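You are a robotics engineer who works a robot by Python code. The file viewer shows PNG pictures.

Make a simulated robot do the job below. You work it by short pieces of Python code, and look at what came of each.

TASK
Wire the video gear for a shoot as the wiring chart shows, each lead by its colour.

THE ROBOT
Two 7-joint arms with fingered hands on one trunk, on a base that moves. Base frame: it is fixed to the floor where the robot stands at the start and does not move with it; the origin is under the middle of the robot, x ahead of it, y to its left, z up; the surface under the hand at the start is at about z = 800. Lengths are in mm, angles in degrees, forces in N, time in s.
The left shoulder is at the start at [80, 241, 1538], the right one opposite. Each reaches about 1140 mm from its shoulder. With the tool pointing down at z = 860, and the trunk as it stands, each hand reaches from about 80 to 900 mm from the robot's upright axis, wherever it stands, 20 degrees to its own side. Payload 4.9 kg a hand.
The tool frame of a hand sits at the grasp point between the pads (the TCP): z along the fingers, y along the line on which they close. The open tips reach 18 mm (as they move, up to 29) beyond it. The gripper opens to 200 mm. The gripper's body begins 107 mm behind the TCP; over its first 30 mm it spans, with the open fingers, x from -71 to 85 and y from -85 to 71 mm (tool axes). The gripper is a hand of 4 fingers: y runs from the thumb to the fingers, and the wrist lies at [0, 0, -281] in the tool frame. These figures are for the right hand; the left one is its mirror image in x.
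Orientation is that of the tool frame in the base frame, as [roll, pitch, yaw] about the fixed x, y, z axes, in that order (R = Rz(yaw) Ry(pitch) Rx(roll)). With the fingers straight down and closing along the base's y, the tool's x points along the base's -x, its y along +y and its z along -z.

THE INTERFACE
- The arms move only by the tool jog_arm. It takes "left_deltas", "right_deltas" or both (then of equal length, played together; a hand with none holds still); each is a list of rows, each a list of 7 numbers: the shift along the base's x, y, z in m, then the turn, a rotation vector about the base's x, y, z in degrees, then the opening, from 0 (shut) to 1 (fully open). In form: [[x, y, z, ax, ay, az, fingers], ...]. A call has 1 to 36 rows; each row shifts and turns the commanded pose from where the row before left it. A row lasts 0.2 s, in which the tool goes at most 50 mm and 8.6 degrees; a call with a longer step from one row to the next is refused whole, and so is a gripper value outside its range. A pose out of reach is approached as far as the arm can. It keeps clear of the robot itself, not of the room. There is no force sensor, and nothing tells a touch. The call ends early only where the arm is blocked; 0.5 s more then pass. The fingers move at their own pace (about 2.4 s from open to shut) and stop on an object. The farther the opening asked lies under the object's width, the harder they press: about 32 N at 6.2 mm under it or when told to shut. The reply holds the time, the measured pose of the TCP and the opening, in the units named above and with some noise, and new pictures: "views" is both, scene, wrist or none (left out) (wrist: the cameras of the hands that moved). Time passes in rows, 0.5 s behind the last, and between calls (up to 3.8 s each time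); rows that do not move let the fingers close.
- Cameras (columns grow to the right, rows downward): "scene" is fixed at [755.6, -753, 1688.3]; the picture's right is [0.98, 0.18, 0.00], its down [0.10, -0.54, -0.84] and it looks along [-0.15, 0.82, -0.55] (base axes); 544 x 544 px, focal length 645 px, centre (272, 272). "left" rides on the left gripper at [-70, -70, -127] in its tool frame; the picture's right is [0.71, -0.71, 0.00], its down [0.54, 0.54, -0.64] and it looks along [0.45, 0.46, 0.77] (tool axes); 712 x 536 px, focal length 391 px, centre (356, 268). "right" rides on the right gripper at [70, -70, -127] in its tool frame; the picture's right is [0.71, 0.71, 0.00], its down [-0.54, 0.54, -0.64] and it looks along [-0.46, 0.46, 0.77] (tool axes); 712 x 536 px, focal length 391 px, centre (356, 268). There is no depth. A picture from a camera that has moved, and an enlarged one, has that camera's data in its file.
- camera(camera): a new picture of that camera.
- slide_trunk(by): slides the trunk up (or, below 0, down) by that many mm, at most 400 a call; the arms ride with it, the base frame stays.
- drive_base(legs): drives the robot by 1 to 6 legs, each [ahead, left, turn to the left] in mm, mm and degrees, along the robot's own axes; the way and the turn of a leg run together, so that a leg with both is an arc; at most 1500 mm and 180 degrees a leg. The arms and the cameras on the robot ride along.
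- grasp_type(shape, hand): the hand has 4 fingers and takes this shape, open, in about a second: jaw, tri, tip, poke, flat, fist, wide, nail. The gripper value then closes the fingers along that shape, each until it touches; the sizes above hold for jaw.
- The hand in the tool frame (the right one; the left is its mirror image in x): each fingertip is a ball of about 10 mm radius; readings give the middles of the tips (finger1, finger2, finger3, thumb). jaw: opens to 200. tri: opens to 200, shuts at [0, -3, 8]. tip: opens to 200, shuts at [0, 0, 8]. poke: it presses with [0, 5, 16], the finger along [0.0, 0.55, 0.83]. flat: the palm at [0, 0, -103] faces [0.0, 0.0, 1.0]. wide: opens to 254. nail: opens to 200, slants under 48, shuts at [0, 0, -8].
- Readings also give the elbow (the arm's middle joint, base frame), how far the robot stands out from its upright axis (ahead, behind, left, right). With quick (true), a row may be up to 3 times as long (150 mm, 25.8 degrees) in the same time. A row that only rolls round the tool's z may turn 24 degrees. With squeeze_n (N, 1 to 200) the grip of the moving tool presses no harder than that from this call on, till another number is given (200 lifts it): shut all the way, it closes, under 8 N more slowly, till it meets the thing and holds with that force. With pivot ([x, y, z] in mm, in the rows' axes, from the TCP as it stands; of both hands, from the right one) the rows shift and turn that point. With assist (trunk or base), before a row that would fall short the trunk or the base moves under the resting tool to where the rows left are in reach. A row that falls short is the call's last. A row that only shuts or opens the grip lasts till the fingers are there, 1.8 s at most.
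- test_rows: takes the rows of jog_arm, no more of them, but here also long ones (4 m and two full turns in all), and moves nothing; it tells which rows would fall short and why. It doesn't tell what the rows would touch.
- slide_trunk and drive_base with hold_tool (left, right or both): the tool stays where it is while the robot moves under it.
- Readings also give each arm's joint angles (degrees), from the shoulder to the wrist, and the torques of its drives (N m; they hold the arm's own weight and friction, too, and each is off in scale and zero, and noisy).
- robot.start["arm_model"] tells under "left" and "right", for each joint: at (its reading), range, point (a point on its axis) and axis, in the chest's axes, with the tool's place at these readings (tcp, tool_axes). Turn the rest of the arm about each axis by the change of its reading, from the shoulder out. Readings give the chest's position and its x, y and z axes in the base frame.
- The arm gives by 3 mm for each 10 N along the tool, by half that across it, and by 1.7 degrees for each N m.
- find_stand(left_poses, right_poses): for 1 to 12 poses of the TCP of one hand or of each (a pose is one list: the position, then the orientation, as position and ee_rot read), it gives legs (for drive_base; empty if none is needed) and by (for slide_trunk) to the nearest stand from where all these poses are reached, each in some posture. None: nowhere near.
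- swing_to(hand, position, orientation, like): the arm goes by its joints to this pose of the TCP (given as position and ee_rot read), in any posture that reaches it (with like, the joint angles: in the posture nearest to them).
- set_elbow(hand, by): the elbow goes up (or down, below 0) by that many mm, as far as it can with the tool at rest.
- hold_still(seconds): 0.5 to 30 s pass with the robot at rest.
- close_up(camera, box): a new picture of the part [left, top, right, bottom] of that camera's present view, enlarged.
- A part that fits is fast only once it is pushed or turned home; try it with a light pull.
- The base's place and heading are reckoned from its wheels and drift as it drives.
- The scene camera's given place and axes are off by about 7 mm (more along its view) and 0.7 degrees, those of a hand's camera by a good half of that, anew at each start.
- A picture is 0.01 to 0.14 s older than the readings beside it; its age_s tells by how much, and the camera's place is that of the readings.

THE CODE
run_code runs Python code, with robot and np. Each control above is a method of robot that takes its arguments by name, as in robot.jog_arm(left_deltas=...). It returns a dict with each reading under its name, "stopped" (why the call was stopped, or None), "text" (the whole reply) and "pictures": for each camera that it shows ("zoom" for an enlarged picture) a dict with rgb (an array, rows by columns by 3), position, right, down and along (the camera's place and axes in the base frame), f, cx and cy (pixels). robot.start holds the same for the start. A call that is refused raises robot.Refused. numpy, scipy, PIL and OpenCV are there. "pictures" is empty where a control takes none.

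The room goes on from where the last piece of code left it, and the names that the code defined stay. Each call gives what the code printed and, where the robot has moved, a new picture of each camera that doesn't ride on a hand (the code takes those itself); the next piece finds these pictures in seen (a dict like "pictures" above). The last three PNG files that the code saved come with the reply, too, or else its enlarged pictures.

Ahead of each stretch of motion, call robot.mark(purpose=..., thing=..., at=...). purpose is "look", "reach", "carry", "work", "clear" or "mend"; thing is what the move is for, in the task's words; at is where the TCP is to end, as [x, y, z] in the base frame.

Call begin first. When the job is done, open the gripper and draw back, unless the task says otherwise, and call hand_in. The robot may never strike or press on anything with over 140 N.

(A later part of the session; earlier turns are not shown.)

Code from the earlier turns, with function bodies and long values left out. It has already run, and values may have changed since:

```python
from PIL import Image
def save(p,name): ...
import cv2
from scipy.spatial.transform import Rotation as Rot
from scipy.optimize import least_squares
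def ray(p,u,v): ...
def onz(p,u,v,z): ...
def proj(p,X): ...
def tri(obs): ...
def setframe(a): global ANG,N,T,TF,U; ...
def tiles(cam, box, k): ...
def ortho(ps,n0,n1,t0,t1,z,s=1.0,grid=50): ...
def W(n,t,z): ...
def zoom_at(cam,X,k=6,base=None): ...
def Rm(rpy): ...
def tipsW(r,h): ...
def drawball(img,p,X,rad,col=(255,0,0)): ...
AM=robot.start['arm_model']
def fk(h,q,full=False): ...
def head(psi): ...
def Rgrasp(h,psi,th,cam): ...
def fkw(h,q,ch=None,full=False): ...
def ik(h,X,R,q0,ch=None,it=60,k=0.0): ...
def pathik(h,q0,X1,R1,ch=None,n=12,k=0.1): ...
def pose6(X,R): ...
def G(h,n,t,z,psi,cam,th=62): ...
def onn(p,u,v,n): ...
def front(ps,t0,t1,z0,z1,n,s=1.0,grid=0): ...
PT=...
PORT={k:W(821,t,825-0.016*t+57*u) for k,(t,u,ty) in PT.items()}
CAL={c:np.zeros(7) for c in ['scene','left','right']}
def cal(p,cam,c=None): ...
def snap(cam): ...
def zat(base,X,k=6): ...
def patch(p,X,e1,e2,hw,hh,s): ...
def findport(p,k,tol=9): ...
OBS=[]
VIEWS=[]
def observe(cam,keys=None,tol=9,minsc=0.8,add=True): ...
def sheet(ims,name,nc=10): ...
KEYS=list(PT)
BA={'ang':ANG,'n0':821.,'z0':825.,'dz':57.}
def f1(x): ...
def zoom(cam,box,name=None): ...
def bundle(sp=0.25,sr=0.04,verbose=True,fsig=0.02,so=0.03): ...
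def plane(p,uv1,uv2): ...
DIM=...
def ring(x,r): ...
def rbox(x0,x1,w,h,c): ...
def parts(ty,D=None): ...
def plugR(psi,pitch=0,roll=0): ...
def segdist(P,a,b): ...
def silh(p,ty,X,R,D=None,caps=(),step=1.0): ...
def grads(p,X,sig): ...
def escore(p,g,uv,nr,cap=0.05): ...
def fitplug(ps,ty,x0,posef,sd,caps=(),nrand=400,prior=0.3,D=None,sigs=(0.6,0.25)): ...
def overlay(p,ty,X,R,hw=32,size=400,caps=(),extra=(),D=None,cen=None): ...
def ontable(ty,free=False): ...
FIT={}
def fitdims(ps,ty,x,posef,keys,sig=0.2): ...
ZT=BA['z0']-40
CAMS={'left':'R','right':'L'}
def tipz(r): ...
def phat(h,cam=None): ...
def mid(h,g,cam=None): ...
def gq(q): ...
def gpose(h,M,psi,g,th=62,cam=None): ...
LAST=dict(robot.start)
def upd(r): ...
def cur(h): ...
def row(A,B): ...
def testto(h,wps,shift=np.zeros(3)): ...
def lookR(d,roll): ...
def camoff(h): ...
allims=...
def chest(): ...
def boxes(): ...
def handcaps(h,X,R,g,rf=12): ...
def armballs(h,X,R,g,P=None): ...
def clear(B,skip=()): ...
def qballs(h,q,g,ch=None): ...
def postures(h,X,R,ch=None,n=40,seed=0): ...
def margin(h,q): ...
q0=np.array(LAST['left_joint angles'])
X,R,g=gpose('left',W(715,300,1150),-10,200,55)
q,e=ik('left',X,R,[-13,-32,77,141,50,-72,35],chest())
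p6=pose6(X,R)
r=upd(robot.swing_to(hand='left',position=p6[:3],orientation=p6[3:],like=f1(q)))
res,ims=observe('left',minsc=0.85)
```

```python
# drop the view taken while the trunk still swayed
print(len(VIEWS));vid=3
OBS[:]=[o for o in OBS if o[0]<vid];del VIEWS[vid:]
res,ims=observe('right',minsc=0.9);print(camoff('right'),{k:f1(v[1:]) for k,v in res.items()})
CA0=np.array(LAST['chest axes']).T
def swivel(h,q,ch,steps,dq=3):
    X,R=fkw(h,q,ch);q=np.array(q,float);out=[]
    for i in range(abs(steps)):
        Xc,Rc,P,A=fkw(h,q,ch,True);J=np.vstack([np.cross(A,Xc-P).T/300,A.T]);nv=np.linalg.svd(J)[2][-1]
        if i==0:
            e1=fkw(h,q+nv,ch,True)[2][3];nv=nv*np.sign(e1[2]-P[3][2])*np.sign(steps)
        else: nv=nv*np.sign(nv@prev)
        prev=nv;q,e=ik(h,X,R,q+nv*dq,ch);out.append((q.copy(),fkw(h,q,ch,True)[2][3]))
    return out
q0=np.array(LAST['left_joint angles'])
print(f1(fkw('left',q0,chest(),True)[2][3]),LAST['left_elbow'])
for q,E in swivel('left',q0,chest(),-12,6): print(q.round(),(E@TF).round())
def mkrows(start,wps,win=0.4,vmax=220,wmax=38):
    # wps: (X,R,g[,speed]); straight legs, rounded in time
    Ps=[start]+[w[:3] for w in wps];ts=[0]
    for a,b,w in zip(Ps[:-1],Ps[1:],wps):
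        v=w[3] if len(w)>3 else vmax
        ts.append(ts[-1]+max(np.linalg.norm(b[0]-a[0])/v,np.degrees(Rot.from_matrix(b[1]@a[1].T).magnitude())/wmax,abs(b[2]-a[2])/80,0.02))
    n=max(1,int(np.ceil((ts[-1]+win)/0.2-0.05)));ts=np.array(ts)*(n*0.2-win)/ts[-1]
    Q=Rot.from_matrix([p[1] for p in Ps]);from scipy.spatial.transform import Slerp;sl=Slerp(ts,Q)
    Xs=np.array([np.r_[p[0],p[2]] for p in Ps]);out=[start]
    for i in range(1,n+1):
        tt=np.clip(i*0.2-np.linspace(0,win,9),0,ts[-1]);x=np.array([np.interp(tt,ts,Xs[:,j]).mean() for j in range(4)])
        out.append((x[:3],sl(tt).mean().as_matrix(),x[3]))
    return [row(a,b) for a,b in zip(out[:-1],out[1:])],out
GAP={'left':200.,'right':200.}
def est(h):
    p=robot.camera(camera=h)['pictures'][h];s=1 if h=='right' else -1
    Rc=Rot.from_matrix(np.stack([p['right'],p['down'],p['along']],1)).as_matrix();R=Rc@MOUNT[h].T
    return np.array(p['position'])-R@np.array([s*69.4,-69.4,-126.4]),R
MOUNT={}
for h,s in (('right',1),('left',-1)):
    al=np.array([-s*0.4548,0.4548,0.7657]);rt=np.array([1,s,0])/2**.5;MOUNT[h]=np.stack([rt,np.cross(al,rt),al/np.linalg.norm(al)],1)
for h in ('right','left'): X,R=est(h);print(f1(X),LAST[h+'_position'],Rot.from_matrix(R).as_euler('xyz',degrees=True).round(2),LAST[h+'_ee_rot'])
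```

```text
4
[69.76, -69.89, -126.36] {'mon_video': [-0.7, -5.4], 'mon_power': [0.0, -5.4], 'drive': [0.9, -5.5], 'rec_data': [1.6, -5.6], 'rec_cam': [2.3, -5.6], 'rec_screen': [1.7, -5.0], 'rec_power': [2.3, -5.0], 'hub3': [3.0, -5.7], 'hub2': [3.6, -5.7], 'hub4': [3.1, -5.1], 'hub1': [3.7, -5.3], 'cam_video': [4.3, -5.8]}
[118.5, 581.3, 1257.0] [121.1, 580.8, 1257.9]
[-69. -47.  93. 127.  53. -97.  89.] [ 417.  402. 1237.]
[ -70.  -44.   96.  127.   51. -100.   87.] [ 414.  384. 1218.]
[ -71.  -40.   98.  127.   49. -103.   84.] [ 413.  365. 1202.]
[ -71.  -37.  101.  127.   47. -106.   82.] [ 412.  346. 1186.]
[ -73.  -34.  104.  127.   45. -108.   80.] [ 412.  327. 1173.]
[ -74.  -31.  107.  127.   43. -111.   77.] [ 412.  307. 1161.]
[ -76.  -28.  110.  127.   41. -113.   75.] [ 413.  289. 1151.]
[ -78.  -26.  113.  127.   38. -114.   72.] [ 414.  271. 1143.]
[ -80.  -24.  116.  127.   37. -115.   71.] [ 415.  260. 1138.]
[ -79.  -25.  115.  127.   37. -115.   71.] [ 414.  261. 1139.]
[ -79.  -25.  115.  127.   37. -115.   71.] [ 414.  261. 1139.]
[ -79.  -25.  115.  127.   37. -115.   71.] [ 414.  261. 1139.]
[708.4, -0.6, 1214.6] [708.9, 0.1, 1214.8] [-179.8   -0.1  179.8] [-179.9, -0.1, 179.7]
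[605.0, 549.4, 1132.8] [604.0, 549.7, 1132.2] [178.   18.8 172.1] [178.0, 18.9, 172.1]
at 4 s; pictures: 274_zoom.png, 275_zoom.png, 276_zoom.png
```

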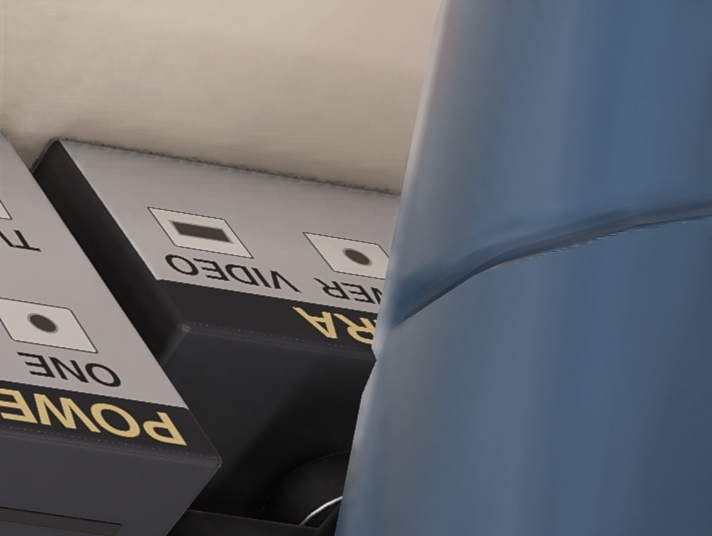

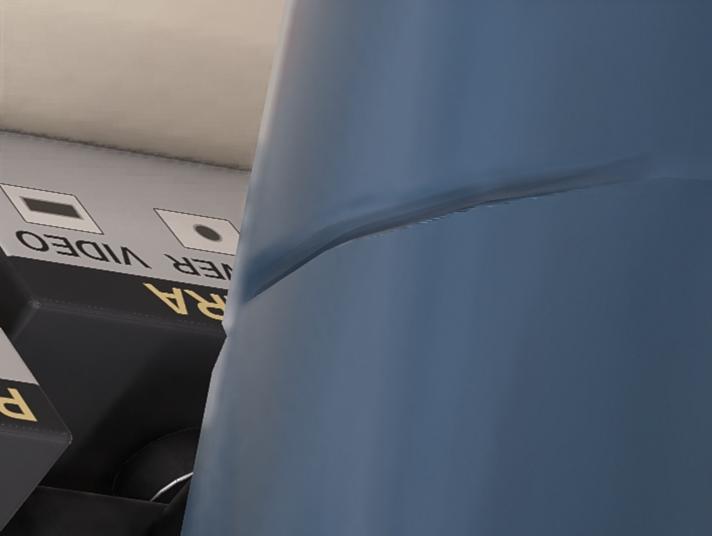

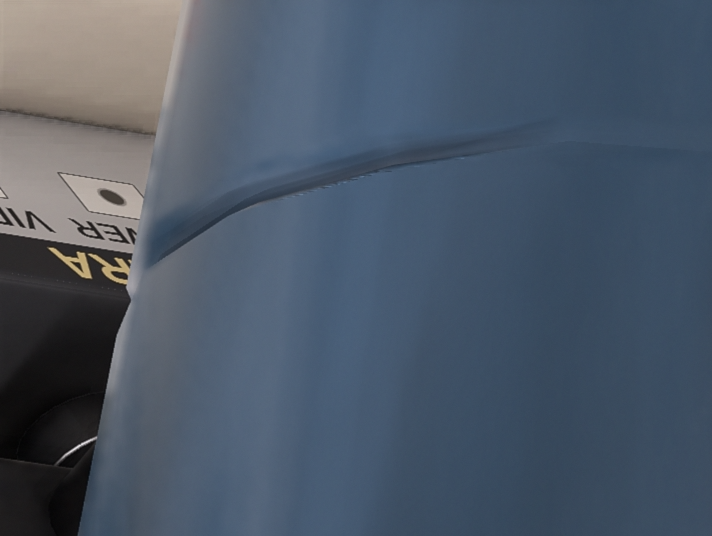

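```python
def brief(r,h):
    print(h,'t',r['time_s'],'stop',r['stopped'],'gap',r[h+'_finger_gap'],'q',np.round(r[h+'_joint angles']),'elb',np.round(np.array(r[h+'_elbow'])@TF),'tq',r[h+'_joint torques'])
def simjog(h,poses,k=0.0,skip=()):
    q=np.array(LAST[h+'_joint angles']);worst=(1e9,);em=0
    for X,R,g in poses:
        q,e=ik(h,X,R,q,chest(),it=12,k=k);em=max(em,e);worst=min(worst,clear(qballs(h,q,g),skip))
    return q.round(),round(em),worst,(fkw(h,q,chest(),True)[2][3]@TF).round()
def go(h,wps,win=0.4,vmax=220,wmax=38,dry=False,start=None,pad=0,quiet=False,**kw):
    rows,poses=mkrows(start or est(h)+(GAP[h],),wps,win,vmax,wmax)
    rows+=[[0,0,0,0,0,0,rows[-1][6]]]*pad
    if dry:
        print(len(rows),'rows',simjog(h,poses),[x[:300] for x in robot.test_rows(**{h+'_deltas':rows[:36]})['text'].split('\n') if 'fingertips' not in x]);return
    for i in range(0,len(rows),36):
        r=upd(robot.jog_arm(**{h+'_deltas':rows[i:i+36]},**kw))
        if r['stopped']: break
    GAP[h]=poses[-1][2]
    X,R=est(h)
    if not quiet or r['stopped']:
        brief(r,h);print('  err',f1((X-poses[-1][0])@TF),np.round(Rot.from_matrix(R@poses[-1][1].T).as_rotvec(degrees=True)@TF,2))
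    return r
robot.mark(purpose='mend',thing='left elbow away from the wall',at=f1(cur('left')[0]))
r=upd(robot.set_elbow(hand='left',by=-95));brief(r,'left')
hov=gpose('right',W(668,-55,ZT+12+110+130),85,44)
go('right',[hov],dry=True)
robot.mark(purpose='reach',thing='white lead',at=f1(hov[0]))
r=go('right',[hov]);print(r['right_fingertips'],r['chest position'])
res,ims=observe('right',minsc=0.9);print(camoff('right'),{k:f1(v[1:]) for k,v in res.items()})
save(snap('right'),'a.png')
```

```text
left t 5.4 stop None gap 199.8 q [ -74.  -31.  107.  127.   43. -110.   77.] elb [ 414.  306. 1164.] tq [-0.95, -18.78, 5.58, 10.49, 0.4, 0.81, 0.17]
12 rows (array([  4.,  32., -58.,  83.,  83., -72., -23.]), 0, (164, 'finger', 'rec/hub'), array([ 255., -439., 1170.])) ['every row is in reach']
right t 9.0 stop None gap 43.8 q [  9.  36. -68.  85.  88. -67. -22.] elb [ 261. -469. 1182.] tq [-0.06, 26.28, 7.14, 15.69, 2.5, 0.57, 0.0]
  err [-2.8, 0.2, 1.6] [0.1 0.2 0.1]
[[31.1, 0.3, 7.5], [-0.2, 31.3, 7.7], [-31.0, -0.8, 8.4], [0.1, -32.1, 8.3]] [124.6, 3.4, 1538.0]
[70.31, -69.94, -127.65] {'mix_guest': [2.6, 6.1], 'mix_out': [2.7, 6.2], 'mix_host': [2.4, 6.3], 'mix_power': [2.4, 6.4], 'host': [2.0, 6.4]}
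at 9 s; pictures: scene, a.png
```

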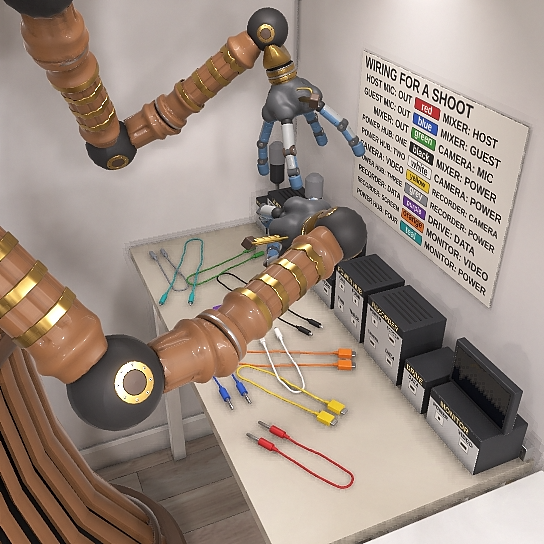

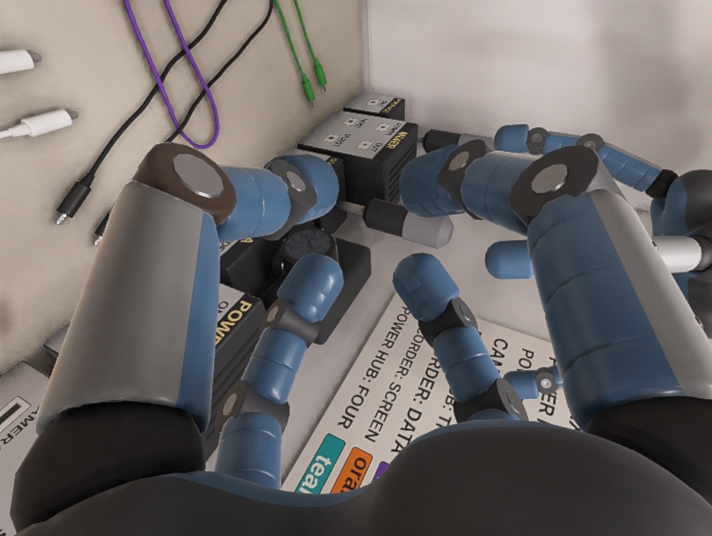

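```python
def tipz(r): return 8.0
def toolcam(p,h):
    X,R=est(h);q=dict(p);q.update(position=R.T@(p['position']-X),right=R.T@p['right'],down=R.T@p['down'],along=R.T@p['along']);return q
b=toolcam(snap('right'),'right')
def onplane(p,u,v,ax,val):
    o,d=ray(p,u,v);return o+d*(val-o[ax])/d[ax]
for w in (10,12,14):
    print(w,'thumb',[f1(onplane(b,u,v,0,w)) for u,v in [(198,175),(294,177)]],'f1',[f1(onplane(b,u,v,1,-w)) for u,v in [(550,178),(461,161)]],
      'f3',[f1(onplane(b,u,v,1,-w)) for u,v in [(230,404),(273,314)]],'f2',[f1(onplane(b,u,v,0,w)) for u,v in [(508,399),(461,307)]])
    print('   open thumb',[f1(onplane(b,u,v,0,w)) for u,v in [(68,123),(103,32)]])
pz=toolcam(cal(zoom('right',[130,90,610,450]),'right'),'right');im=np.array(pz['rgb']).astype(np.uint8).copy()
for tp in LAST['right_fingertips']: drawball(im,pz,np.array(tp),10)
Image.fromarray(im).save('a.png')
p=zoom('scene',[230,170,340,280],'b.png')
```

```text
10 thumb [[10.0, -67.1, -38.7], [10.0, -42.2, -5.3]] f1 [[69.7, -10.0, -45.5], [53.8, -10.0, -11.8]] f3 [[-60.9, -10.0, -45.8], [-43.0, -10.0, -11.5]] f2 [[10.0, 73.6, -39.3], [10.0, 55.5, 0.2]]
   open thumb [[10.0, -91.0, -50.5], [10.0, -103.8, -10.5]]
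12 thumb [[12.0, -67.2, -41.7], [12.0, -43.2, -9.5]] f1 [[69.6, -12.0, -48.2], [54.2, -12.0, -15.6]] f3 [[-56.7, -12.0, -48.5], [-39.4, -12.0, -15.3]] f2 [[12.0, 68.6, -42.4], [12.0, 51.1, -4.2]]
   open thumb [[12.0, -90.3, -53.1], [12.0, -102.7, -14.5]]
14 thumb [[14.0, -67.3, -44.8], [14.0, -44.1, -13.7]] f1 [[69.5, -14.0, -50.8], [54.7, -14.0, -19.4]] f3 [[-52.5, -14.0, -51.2], [-35.7, -14.0, -19.1]] f2 [[14.0, 63.6, -45.4], [14.0, 46.7, -8.5]]
   open thumb [[14.0, -89.6, -55.8], [14.0, -101.5, -18.5]]
at 9 s; pictures: a.png, b.png
```

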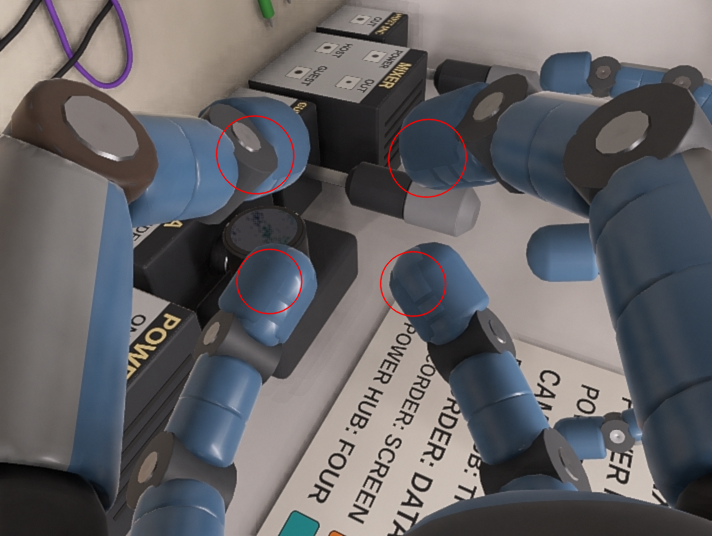

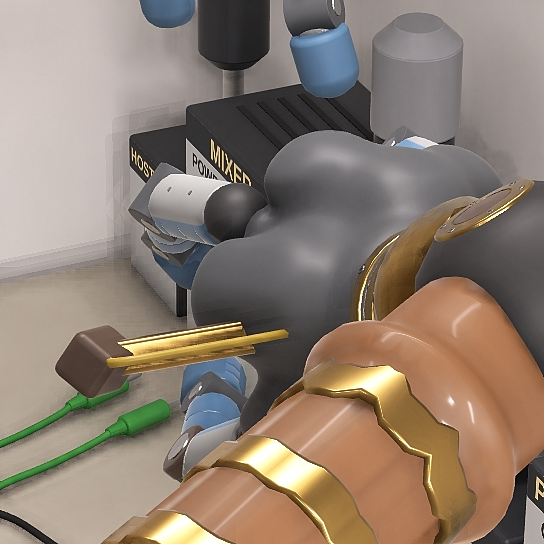

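```python
TH=50
def gpose(h,M,psi,g,th=None,cam=None):
    R=Rgrasp(h,psi,TH if th is None else th,cam or CAMS[h]);return (np.asarray(M)-R@mid(h,g,cam),R,g)
def fpts(r):
    f=np.clip((r-31)/79,-0.3,1)
    return [(r,8),(47+f*58,-10-f*3),(66+f*26,-45-f*7),(60,-112)]
def handcaps(h,X,R,g,rf=12.5,rs=None):
    out=[];s=1 if h=='right' else -1
    for i,d in enumerate(np.array([[s,0,0],[0,1,0],[-s,0,0],[0,-1,0.]])):
        P=[X+R@(d*a+[0,0,z]) for a,z in fpts(g/2+10 if rs is None else rs[i])];out+=[(a,b,rf) for a,b in zip(P[:-1],P[1:])]
    return out
def armballs(h,X,R,g,P=None):
    B=[]
    for d in np.array([[1,0,0],[0,1,0],[-1,0,0],[0,-1,0.]]):
        B.append((X+R@(d*50+[0,0,-130]),24,'palm'))
        B+=[(X+R@(d*a+[0,0,z]),11,'finger') for a,z in fpts(g/2+10)]
    B+=[(X+R@[0,0,-150],52,'palm'),(X+R@[0,0,-215],42,'wrist'),(X+R@[0,0,-281],45,'wrist'),(X+R@[70*(1 if h=='right' else -1),-70,-132],20,'camera')]
    if P is not None:
        B+=[(P[5]+(P[3]-P[5])*f,50,'forearm') for f in (.2,.4,.6,.8)]+[(P[3],60,'elbow')]+[(P[3]+(P[1]-P[3])*f,55,'upper') for f in (.25,.5,.75)]
    return B
for M,psi in [((725,300,1130),-10),((740,290,1130),5)]:
    park=gpose('left',W(*M),psi,44,50);go('left',[park],dry=True)
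    rows,poses=mkrows(est('left')+(200,),[park]);q=np.array(LAST['left_joint angles']);o=[]
    for X,R,g in poses:
        q,e=ik('left',X,R,q,chest(),it=12);o.append(round(float(fkw('left',q,chest(),True)[2][3]@T)))
    print(o)
Image.new('RGB',(8,8)).save('a.png')
```

```text
12 rows (array([ -6., -30.,  71., 138.,  49., -74.,  28.]), 0, (24, 'finger', 'gmic'), array([ 160.,  257., 1145.])) ['every row is in reach']
[310, 310, 308, 302, 294, 283, 272, 263, 260, 259, 258, 257, 257]
12 rows (array([ -9., -33.,  63., 142.,  27., -71.,  53.]), 0, (24, 'finger', 'gmic'), array([ 161.,  271., 1151.])) ['every row is in reach']
[310, 309, 307, 301, 293, 282, 271, 264, 264, 268, 271, 271, 271]
at 9 s; pictures: scene, a.png
```

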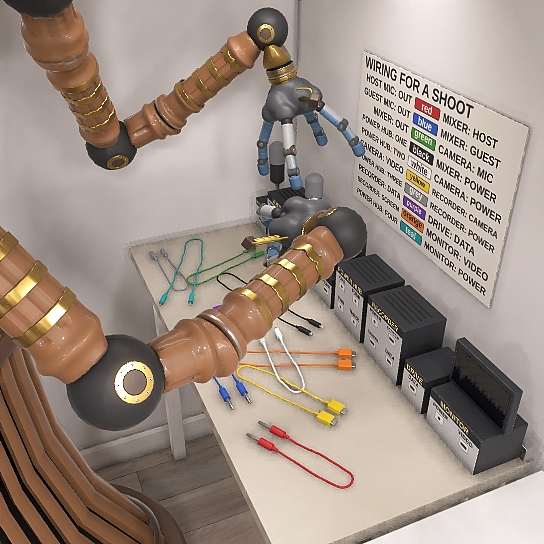

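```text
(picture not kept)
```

```python
park=gpose('left',W(720,300,1130),-10,44,50)
robot.mark(purpose='clear',thing='room for the right hand over the leads',at=f1(park[0]))
r=go('left',[park],vmax=180)
res,ims=observe('left',minsc=0.9);print(camoff('left'),{k:f1(v[1:]) for k,v in res.items()})
if not r['stopped']:
    robot.mark(purpose='reach',thing='white lead',at=f1(cur('right')[0]-[0,0,130]))
    r=upd(robot.slide_trunk(by=-130));brief(r,'right');brief(r,'left');print(r['chest position'],r['chest axes'],r['robot x, y, heading'])
sheet([snap('left')['rgb'],snap('right')['rgb']],'a.png')
```

```text
left t 12.6 stop None gap 42.9 q [-10. -42.  70. 139.  51. -64.  36.] elb [ 117.  322. 1197.] tq [-1.15, -11.98, 6.82, 11.8, 0.37, 1.74, 0.19]
  err [-5.0, 0.1, 1.9] [ 0.   0.1 -0.2]
[-69.85, -70.42, -128.45] {}
right t 14.8 stop None gap 43.9 q [  9.  36. -68.  84.  88. -67. -22.] elb [ 262. -468. 1058.] tq [0.26, 25.87, 7.32, 16.16, 2.43, 0.63, 0.03]
left t 14.8 stop None gap 43.3 q [-10. -42.  69. 139.  51. -64.  36.] elb [ 121.  319. 1067.] tq [-0.73, -11.43, 5.87, 11.15, 0.39, 1.9, 0.12]
[123.3, 2.8, 1409.8] [[1.0, -0.006, -0.0017], [0.006, 1.0, -0.0017], [0.0017, 0.0017, 1.0]] [118.6, 0.8, -0.3]
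at 15 s; pictures: scene, a.png
```

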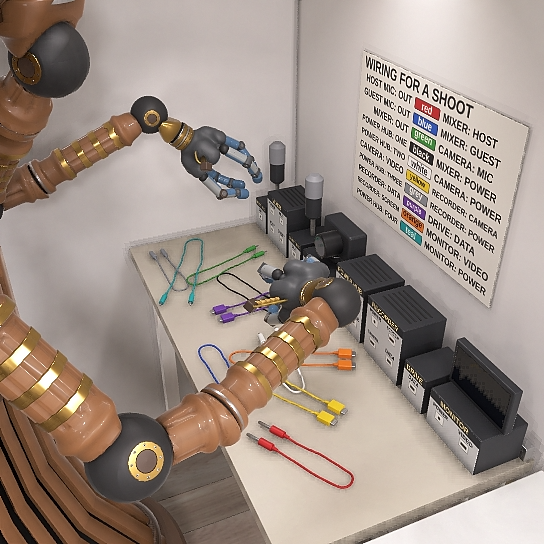

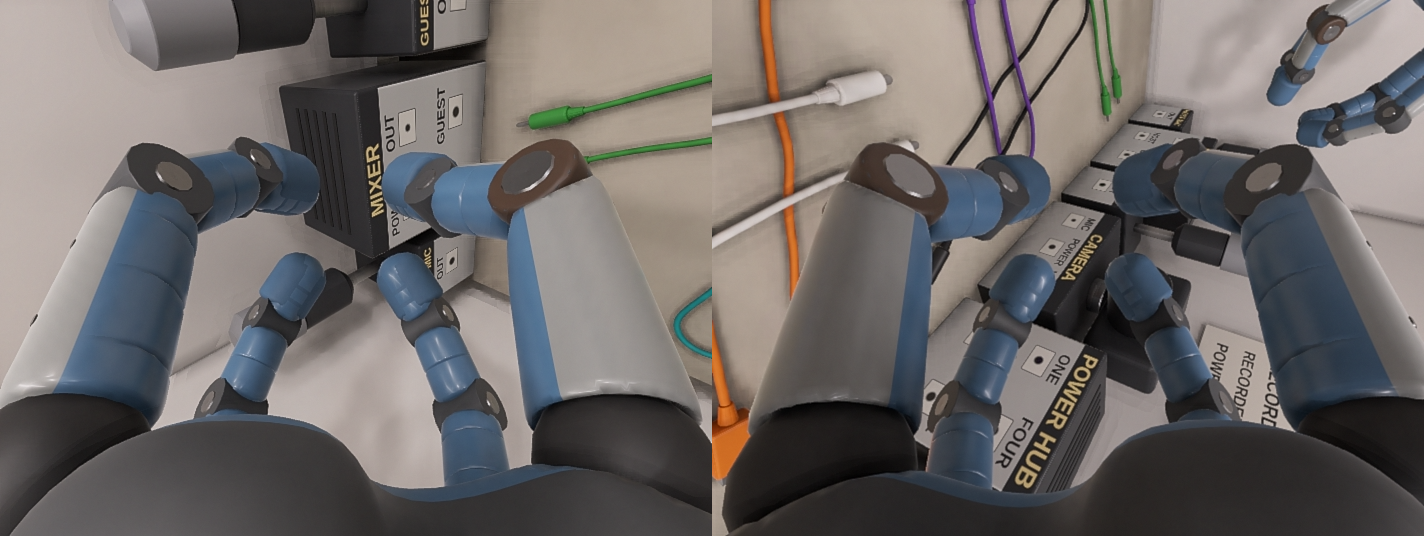

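```python
allims=[]
for h in ('left','right'):
    res,ims=observe(h,minsc=0.9,tol=12);allims+=[i for i in ims];print(camoff(h),{k:f1(v[1:]) for k,v in res.items()})
OLD={1,2}
def bundle(sp=0.25,sr=0.04,verbose=True,fsig=0.02,so=0.03):
    cams=['scene','left','right'];nk=len(KEYS);nv=len(VIEWS)
    x0=np.r_[np.concatenate([CAL[c] for c in cams]),BA['ang'],BA['n0'],BA['z0'],BA['dz'],[PORT[k]@T for k in KEYS],np.zeros(6*nv+3)]
    vi=np.array([o[0] for o in OBS]);ki=np.array([KEYS.index(o[1]) for o in OBS]);xy=np.array([o[2:] for o in OBS])
    ci=np.array([cams.index(v[0]) for v in VIEWS]);VP=np.array([v[1]['position'] for v in VIEWS],float)
    VR=Rot.from_matrix(np.array([np.stack([v[1]['right'],v[1]['down'],v[1]['along']],1) for v in VIEWS])).as_matrix()
    up=np.array([PT[k][1] for k in KEYS]);old=np.array([i in OLD for i in range(nv)])
    def parts_(x):
        c=x[:21].reshape(3,7);a,n0,z0,dz=x[21:25];t=x[25:25+nk];v=x[25+nk:-3].reshape(nv,6)
        Nn=np.array([np.cos(np.radians(a)),np.sin(np.radians(a)),0]);Tt=np.array([-Nn[1],Nn[0],0])
        return c,n0*Nn+t[:,None]*Tt+(z0+dz*up)[:,None]*U,v,t
    def res(x):
        c,X,v,t=parts_(x);Ro=Rot.from_euler('z',x[-1],degrees=True).as_matrix()
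        VP2=VP.copy();VR2=VR.copy();VP2[old]=VP[old]@Ro.T+[x[-3],x[-2],0];VR2[old]=Ro@VR[old]
        cc=c[ci,:6]+v
        Pc=VP2+np.einsum('vij,vj->vi',VR2,cc[:,:3]);Rc=VR2@Rot.from_rotvec(np.radians(cc[:,3:])).as_matrix()
        Y=np.einsum('oji,oj->oi',Rc[vi],X[ki]-Pc[vi])
        e=(Y[:,:2]/Y[:,2:]*(1+c[ci[vi],6:7]/100)-xy)*Y[:,2:]
        sg=np.array([[6,6,7,.5,.5,.5,fsig],[3,3,4,.3,.3,.3,fsig],[3,3,4,.3,.3,.3,fsig]])
        return np.r_[e.ravel()/so,(c/sg).ravel(),(x[24]-55)/0.02,x[-3:]/[3,3,.4],(v/np.array([sp]*3+[sr]*3)*np.where(ci==0,100,1)[:,None]).ravel()]
    s=least_squares(res,x0,loss='soft_l1',f_scale=2.5,x_scale='jac');c,X,v,t=parts_(s.x)
    for i,cm in enumerate(cams): CAL[cm]=c[i].copy()
    BA.update(ang=s.x[21],n0=s.x[22],z0=s.x[23],dz=s.x[24]);setframe(BA['ang'])
    for i,k in enumerate(KEYS): PORT[k]=X[i]
    global ZT;ZT=BA['z0']-40
    sd=np.sqrt(np.diag(np.linalg.inv(s.jac.T@s.jac)));e=s.fun[:2*len(OBS)]*so
    if verbose:
        with np.printoptions(precision=2):
            print('rms',e.std().round(3),'max',abs(e).max().round(2),{k:round(float(x),2) for k,x in BA.items()},'sd',sd[21:25],sd[25+8],'drive',s.x[-3:])
            for i,cm in enumerate(cams): print(cm,CAL[cm],'sd',sd[7*i:7*i+6])
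            print('view noise',v[ci>0].std(0))
    return v
v=bundle()
with np.printoptions(precision=2): print(v)
sheet(allims,'a.png')
```

```text
[-69.35, -70.81, -127.17] {'mix_guest': [-2.6, 9.5], 'mix_out': [-2.6, 8.4], 'host': [-5.6, 9.7]}
[67.87, -69.95, -127.08] {'hub1': [2.4, 6.2], 'cam_power': [2.1, 6.6], 'cam_mic': [2.1, 6.7], 'guest': [1.6, 6.9], 'mix_host': [0.7, 7.3], 'host': [0.0, 7.5]}
rms 0.021 max 0.07 {'ang': 33.37, 'n0': 813.5, 'z0': 839.45, 'dz': 55.0} sd [0.04 0.59 0.35 0.02] 0.5852390506556711 drive [-2.42  0.32 -0.08]
scene [-4.23 -1.03 -6.79  0.2   0.17  0.26  0.  ] sd [1.06 0.7  0.91 0.02 0.03 0.03]
left [ 2.86  2.59 -5.04  0.24  0.07 -0.15 -0.  ] sd [0.49 0.55 0.44 0.05 0.05 0.05]
right [-5.6   2.21 -6.03  0.11 -0.06  0.55  0.  ] sd [0.38 0.55 0.57 0.03 0.03 0.04]
view noise [0.15 0.14 0.14 0.02 0.02 0.04]
[[-0.   -0.   -0.    0.    0.    0.  ]
 [-0.11 -0.13 -0.01  0.02  0.01 -0.  ]
 [-0.1   0.13  0.04 -0.01 -0.02 -0.  ]
 [ 0.05  0.22  0.05 -0.03  0.01  0.07]
 [-0.19  0.07  0.2  -0.02  0.02 -0.01]
 [ 0.12 -0.11 -0.06  0.01  0.02 -0.  ]
 [ 0.23 -0.14 -0.26  0.03 -0.04 -0.05]]
at 15 s; pictures: a.png
```

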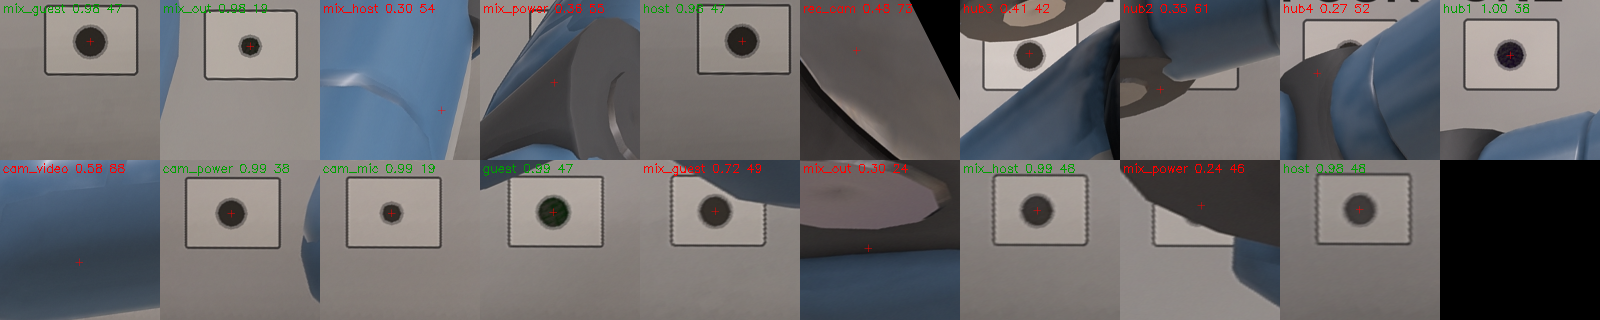

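```python
print({k:round(float(PORT[k]@T),1) for k in KEYS})
def tipr(h): return [float(np.hypot(t[0],t[1])) for t in LAST[h+'_fingertips']]
def caps_now(h): X,R=est(h);return handcaps(h,X,R,0,13,tipr(h))
def armcaps(h):
    X,R,P,A=fkw(h,LAST[h+'_joint angles'],chest(),True);return [(P[3],P[5],52),(P[5],X-R[:,2]*150,50)]
def locate(ty,x0,cams,sd=(3,3,5),name='a.png',free=False,size=330,hands=('right',)):
    f=ontable(ty,free);x0=list(x0)+([0] if free else []);sd=list(sd)+([1] if free else []);X,R=f(x0);ps=[]
    for c in cams:
        b=snap(c);d=(X-b['position'])@b['along'];ps.append(zat(b,X-R[:,0]*12,float(np.clip(536*d/(b['f']*85),1.2,6))))
    caps=sum([caps_now(h) for h in hands],[])
    x,s=fitplug(ps,ty,x0,f,sd,caps);print('plug',f1(x),round(s,2))
    ims=[overlay(p,ty,*f(x),size=size,hw=36,caps=caps) for p in ps]
    if name: sheet(ims,name)
    return x,ims
x2,i2=locate('b',(625,-14,84),['right','scene'],free=True)
x1,i1=locate('b',(665,-12,85),['right'])
pz=toolcam(cal(zoom('right',[200,110,520,350]),'right'),'right');im=np.array(pz['rgb']).astype(np.uint8).copy()
for tp in LAST['right_fingertips']: drawball(im,pz,np.array(tp),10)
sheet(i2+i1+[cv2.resize(im,(438,330),interpolation=cv2.INTER_AREA)],'a.png')
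```

```text
{'mon_video': -476.4, 'mon_power': -406.4, 'drive': -321.4, 'rec_data': -238.4, 'rec_cam': -174.4, 'rec_screen': -238.3, 'rec_power': -174.4, 'hub3': -96.4, 'hub2': -36.4, 'hub4': -96.4, 'hub1': -36.3, 'cam_video': 35.6, 'cam_power': 83.6, 'cam_mic': 131.6, 'guest': 208.5, 'mix_guest': 288.5, 'mix_out': 288.6, 'mix_host': 348.5, 'mix_power': 348.5, 'host': 428.4}
plug [626.5, -18.1, 83.2, -0.9] 0.58
plug [665.6, -16.7, 78.2] 0.36
at 15 s; pictures: a.png
```

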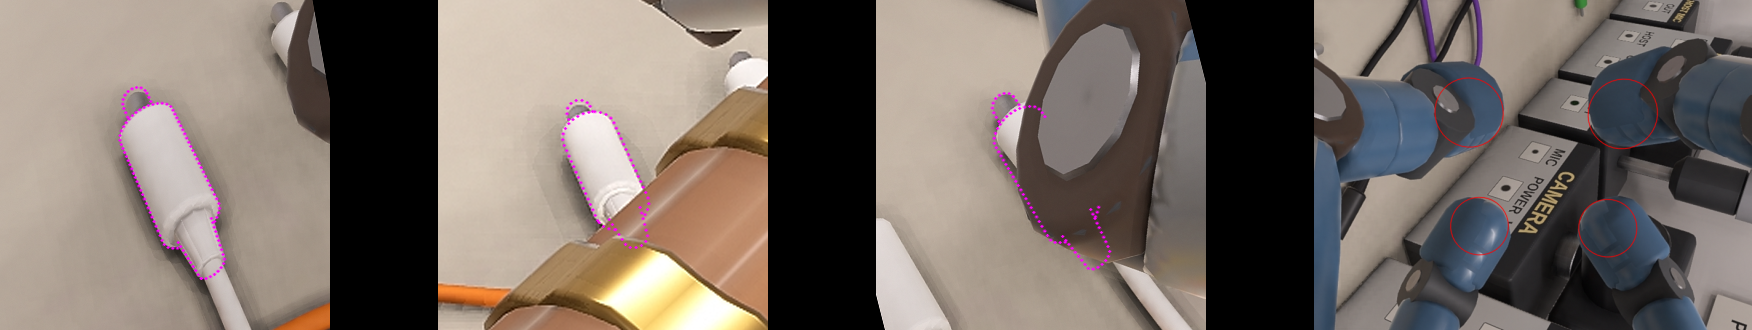

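```python
DIM['b']['pl']=9.0
ps=[cal(FIT['white'][1][0]['raw'],'scene')]
x1,s=fitplug(ps,'b',(666,-17,84),ontable('b'),[2,2,3]);print(f1(x1),s)
GX=23.5
def grip_pt(x,z): return W(x[0],x[1],ZT+z)-GX*head(x[2])
G0=gq(6+10+4.5);print(G0)
pre=gpose('right',grip_pt(x1,10+16),x1[2],G0)
go('right',[pre],dry=True)
robot.mark(purpose='reach',thing='white lead',at=f1(pre[0]))
r=go('right',[pre],vmax=140)
ims=[overlay(ps[0],'b',*ontable('b')(x1),size=400)]
x1b,i1=locate('b',x1,['right'],sd=(1.5,1.5,2),size=400)
sheet(ims+i1+[snap('right')['rgb'][:400]],'a.png')
```

```text
[666.1, -15.8, 83.6] 0.6220325250268934
37.9827560572969
5 rows (array([  3.,  37., -73.,  78.,  78., -62., -18.]), 0, (15, 'finger', 'table'), array([ 278., -444., 1060.])) ['every row is in reach']
right t 16.5 stop None gap 37.5 q [  4.  36. -73.  80.  76. -62. -17.] elb [ 273. -448. 1052.] tq [-0.2, 26.62, 6.94, 16.49, 2.04, 0.63, 0.03]
  err [-1.0, -1.1, -0.5] [ 0.1 -0.1 -0.2]
plug [666.6, -17.1, 84.0] 0.56
at 16 s; pictures: scene
```

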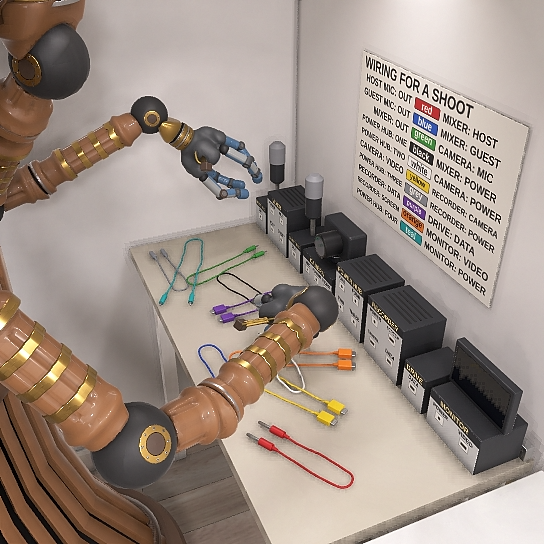

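```python
def sheet(ims,name,nc=10):
    ims=[np.asarray(i,np.uint8) for i in ims];rows=[]
    for i in range(0,len(ims),nc):
        h=max(m.shape[0] for m in ims[i:i+nc]);rows.append(np.hstack([np.pad(m,((0,h-m.shape[0]),(0,0),(0,0))) for m in ims[i:i+nc]]))
    w=max(r.shape[1] for r in rows);im=np.vstack([np.pad(r,((0,0),(0,w-r.shape[1]),(0,0))) for r in rows])
    if w>1800: im=cv2.resize(im,None,fx=1800/w,fy=1800/w,interpolation=cv2.INTER_AREA)
    Image.fromarray(im).save(name)
def tips(h):
    X,R=est(h);return (X+np.array(LAST[h+'_fingertips'])@R.T)
X,R=est('right');print('err',f1((X-pre[0])@TF));print(tips('right')@TF-[0,0,ZT])
x1b,i1=locate('b',x1b,['right'],sd=(1.5,1.5,2),size=400,name=None)
sheet(i1+[snap('right')['rgb'][:400]],'a.png')
```

```text
err [-1.0, -1.1, -0.5]
[[650.2 -17.8  54.3]
 [679.6 -22.8  55.4]
 [677.1 -41.5  32.5]
 [645.6 -38.2  30. ]]
plug [666.5, -17.8, 83.8] 0.53
at 16 s; pictures: a.png
```

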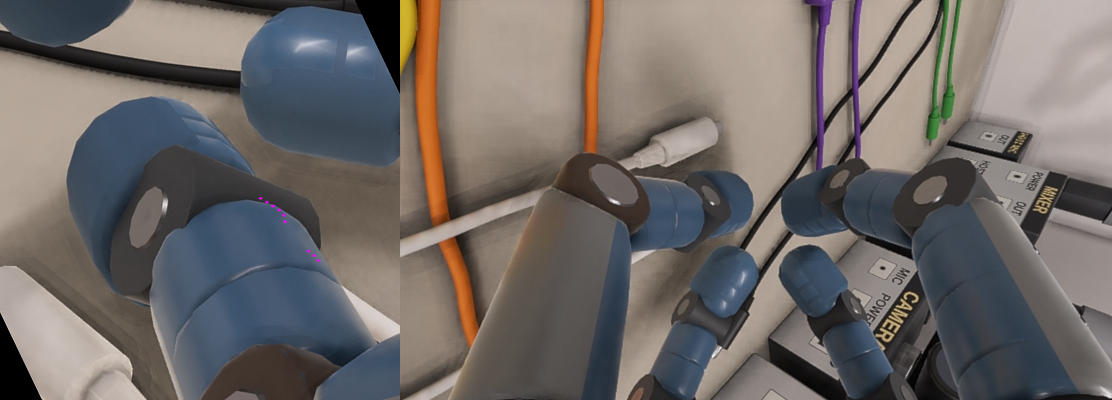

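```python
print(LAST['right_fingertips'],LAST['right_finger_gap'],LAST['left_fingertips'],LAST['left_finger_gap'])
print(robot.test_rows(right_deltas=[[0,0,0,0,0,0,0.19]])['text'], LAST['right_position'])
pz=toolcam(cal(zoom('right',[200,110,520,350]),'right'),'right');im=np.array(pz['rgb']).astype(np.uint8).copy()
for tp in LAST['right_fingertips']: drawball(im,pz,np.array(tp),10)
sheet([im],'a.png')
for w in (12,):
    b=toolcam(snap('right'),'right')
    print(w,'thumb',[f1(onplane(b,u,v,0,w)) for u,v in [(214,183),(308,194)]],'f1',[f1(onplane(b,u,v,1,-w)) for u,v in [(530,189),(441,177)]])
```

```text
[[21.0, 0.2, 5.5], [-0.2, 21.1, 3.6], [-20.9, -0.1, 3.9], [0.0, -24.1, 5.2]] 37.5 [[-32.0, 0.8, 7.9], [0.3, 32.2, 7.8], [31.7, -0.3, 7.7], [0.4, -32.2, 8.5]] 43.3
every row is in reach
right fingertips at the last pose, as now bent (base frame): [[553.0, 344.0, 854.0], [580.0, 357.0, 855.0], [588.0, 340.0, 832.0], [560.0, 325.0, 829.0]] [570.9, 338.1, 846.5]
12 thumb [[12.0, -67.7, -47.8], [12.0, -41.6, -20.5]] f1 [[64.0, -12.0, -47.5], [44.3, -12.0, -13.3]]
at 16 s; pictures: scene, a.png
```

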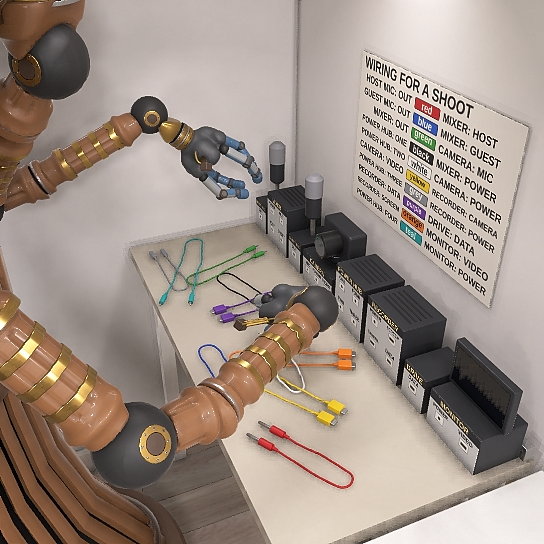

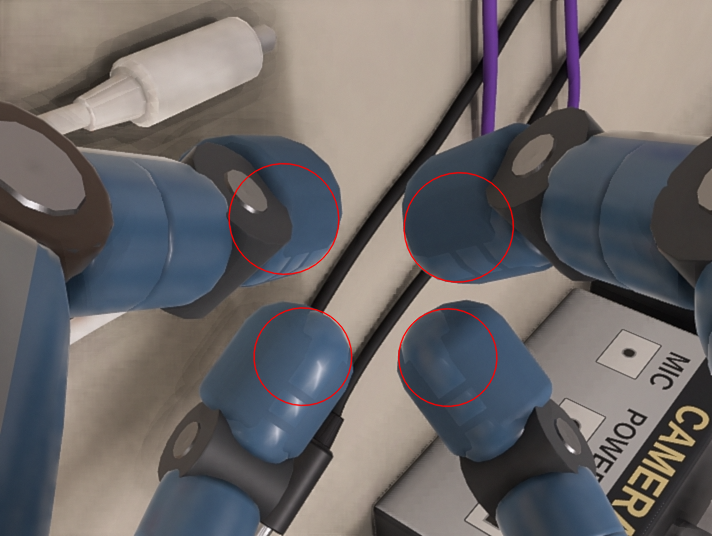

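```python
robot.mark(purpose='reach',thing='white lead',at=f1(gpose('right',grip_pt(x1,10),x1[2],42)[0]))
r=upd(robot.jog_arm(right_deltas=[[0,0,0,0,0,0,42/200]]));GAP['right']=42.
print(r['time_s'],r['right_fingertips'],r['right_finger_gap'])
pz=toolcam(cal(zoom('right',[200,110,520,350]),'right'),'right');im=np.array(pz['rgb']).astype(np.uint8).copy()
for tp in LAST['right_fingertips']: drawball(im,pz,np.array(tp),10)
sheet([cv2.resize(im,None,fx=.6,fy=.6,interpolation=cv2.INTER_AREA)],'a.png')
```

```text
17.0 [[30.7, 0.7, 7.5], [-0.1, 30.4, 8.5], [-30.7, 0.3, 8.4], [-0.1, -30.0, 8.1]] 42.0
at 17 s; pictures: scene, a.png
```

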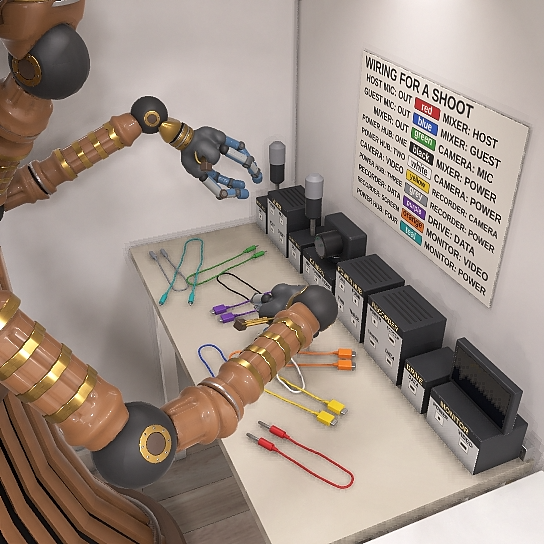

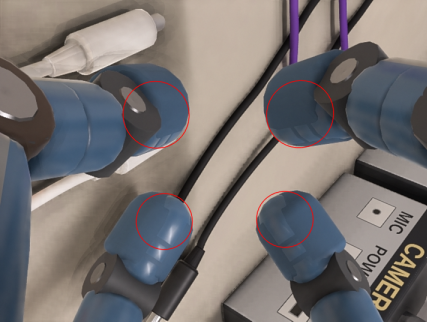

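```python
from scipy.spatial.transform import Slerp
def mkrows(start,wps,win=0.4,vmax=220,wmax=38):
    # wps: (X,R,g[,speed]); straight legs, rounded in time; the opening is set in one step as its leg begins
    Ps=[start]+[w[:3] for w in wps];ts=[0]
    for a,b,w in zip(Ps[:-1],Ps[1:],wps):
        v=w[3] if len(w)>3 else vmax
        ts.append(ts[-1]+max(np.linalg.norm(b[0]-a[0])/v,np.degrees(Rot.from_matrix(b[1]@a[1].T).magnitude())/wmax,0.02))
    n=max(1,int(np.ceil((ts[-1]+win)/0.2-0.05)));ts=np.array(ts)*(n*0.2-win)/ts[-1]
    sl=Slerp(ts,Rot.from_matrix([p[1] for p in Ps]));Xs=np.array([p[0] for p in Ps]);out=[start]
    for i in range(1,n+1):
        tt=np.clip(i*0.2-np.linspace(0,win,9),0,ts[-1]);x=np.array([np.interp(tt,ts,Xs[:,j]).mean() for j in range(3)])
        leg=int(np.clip(np.searchsorted(ts,i*0.2-0.1-win/2,'right'),1,len(Ps)-1)) if i<n else len(Ps)-1
        out.append((x,sl(tt).mean().as_matrix(),Ps[leg][2]))
    return [row(a,b) for a,b in zip(out[:-1],out[1:])],out
def showtips(h):
    print('  tips',[f1(t) for t in LAST[h+'_fingertips']],'\n  in table frame',[f1(t) for t in tips(h)@TF-[0,0,ZT]])
dn=gpose('right',grip_pt(x1,10)-1.5*head(x1[2]),x1[2],36)
r=go('right',[dn],vmax=50,win=0.2);showtips('right')
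ims=[cv2.resize(zoom('right',[200,110,520,350])['rgb'],None,fx=.8,fy=.8,interpolation=cv2.INTER_AREA)]
r=upd(robot.jog_arm(right_deltas=[[0,0,-0.002,0,0,0,0],[0,0,0,0,0,0,0]],squeeze_n=20));GAP['right']=0.;brief(r,'right');showtips('right')
ims+=[cv2.resize(zoom('right',[200,110,520,350])['rgb'],None,fx=.8,fy=.8,interpolation=cv2.INTER_AREA)]
sheet(ims,'a.png')
```

```text
right t 18.1 stop None gap 35.9 q [  3.  35. -72.  77.  77. -62. -19.] elb [ 271. -443. 1052.] tq [0.81, 26.25, 6.87, 16.09, 1.57, 0.41, 0.08]
  err [0.3, -0.9, -1.0] [-0.1 -0.1 -0. ]
  tips [[26.6, 0.2, 7.3], [0.1, 27.1, 6.6], [-25.5, -0.1, 7.4], [0.3, -26.0, 7.2]] 
  in table frame [[647.9, -15.3, 39.1], [685.3, -19.9, 39.9], [681.7, -43.1, 10.8], [645.3, -39.2, 10.8]]
right t 19.3 stop None gap 15.8 q [  3.  35. -72.  77.  77. -61. -19.] elb [ 271. -443. 1052.] tq [0.82, 26.55, 7.12, 16.61, 2.03, 0.58, 0.03]
  tips [[16.9, 0.1, 8.8], [0.3, 18.2, 7.6], [-20.4, 1.1, 7.6], [0.0, -17.8, 7.8]] 
  in table frame [[653.3, -18.3, 30.0], [677.7, -21.3, 31.6], [678.3, -38.6, 11.2], [650.8, -34.7, 11.8]]
at 19 s; pictures: scene, a.png
```

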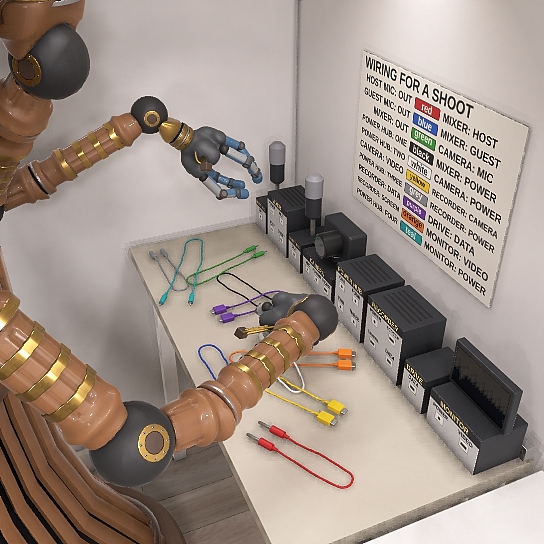

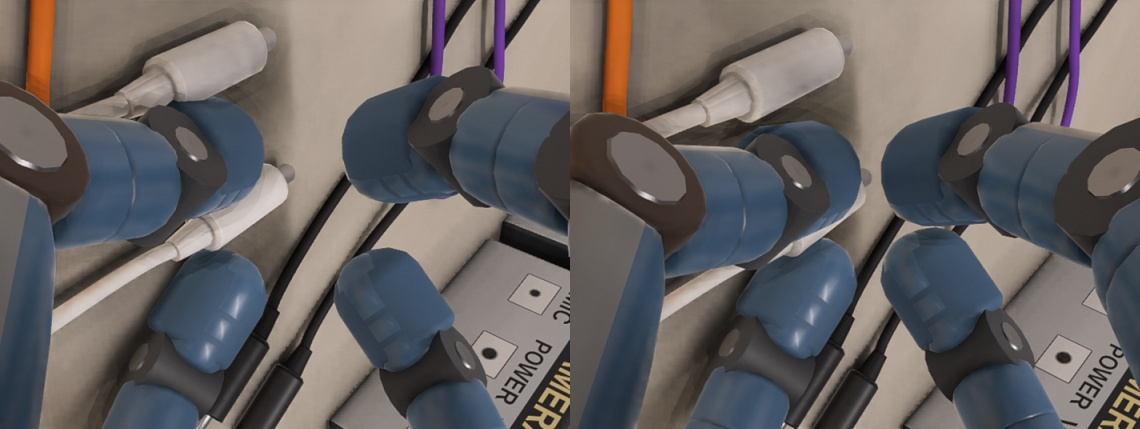

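```python
X,R=est('right')
robot.mark(purpose='carry',thing='white lead',at=f1(X+[0,0,40]))
r=go('right',[(X+[0,0,40],R,0)],vmax=50,win=0.2);showtips('right')
def gripM(h):
    tp=tips(h);i=np.argsort(np.array(LAST[h+'_fingertips'])@phat(h))[:2];return tp[i].mean(0)
M=gripM('right')
sheet([cv2.resize(zoom('right',[200,110,520,350])['rgb'],None,fx=.8,fy=.8,interpolation=cv2.INTER_AREA),zat(snap('left'),M,2)['rgb'][:429,:10],zat(snap('scene'),M)['rgb'][:429]],'a.png')
```

```text
right t 20.7 stop None gap 0.0 q [  5.  37. -73.  82.  76. -63. -14.] elb [ 278. -449. 1058.] tq [1.06, 26.33, 7.53, 16.48, 1.99, 0.6, 0.03]
  err [-1.1, -0.6, 1.3] [ 0.  -0.1  0.1]
  tips [[8.9, 0.4, 9.6], [-1.9, 7.3, 8.5], [-12.2, -1.1, 4.3], [-0.5, -7.9, 8.7]] 
  in table frame [[657.7, -22.4, 66.7], [669.9, -26.4, 65.3], [669.9, -38.2, 57.9], [657.6, -31.2, 57.7]]
at 21 s; pictures: scene, a.png
```

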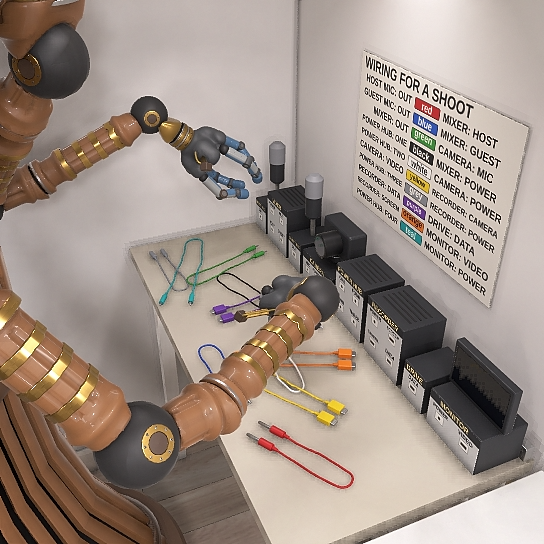

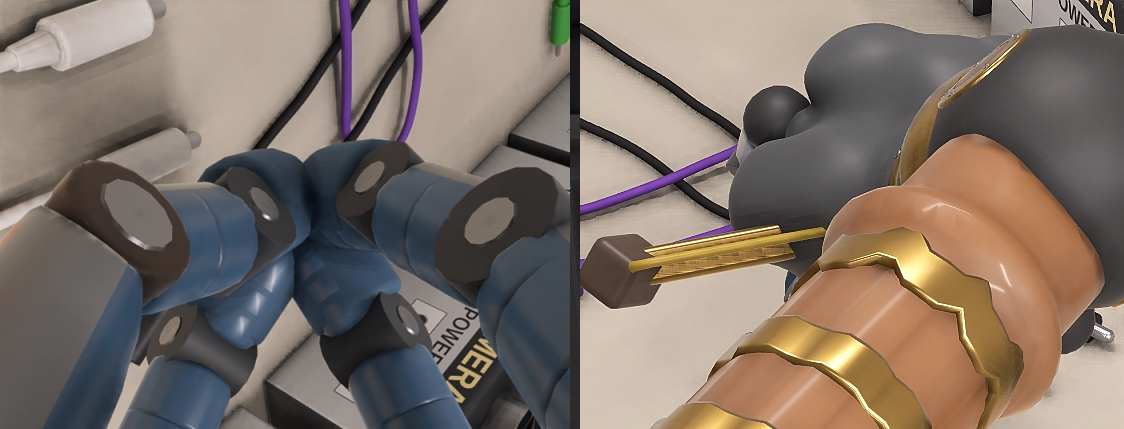

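```python
x1b,i1=locate('b',x1,['right'],sd=(2.5,2.5,4),size=400,name=None)
x2b,i2=locate('b',x2[:3],['right'],sd=(2.5,2.5,4),size=400,name=None)
sheet(i1+i2,'a.png')
```

```text
plug [666.1, -15.8, 83.6] -0.0
plug [624.8, -19.5, 83.8] 0.68
at 21 s; pictures: a.png
```

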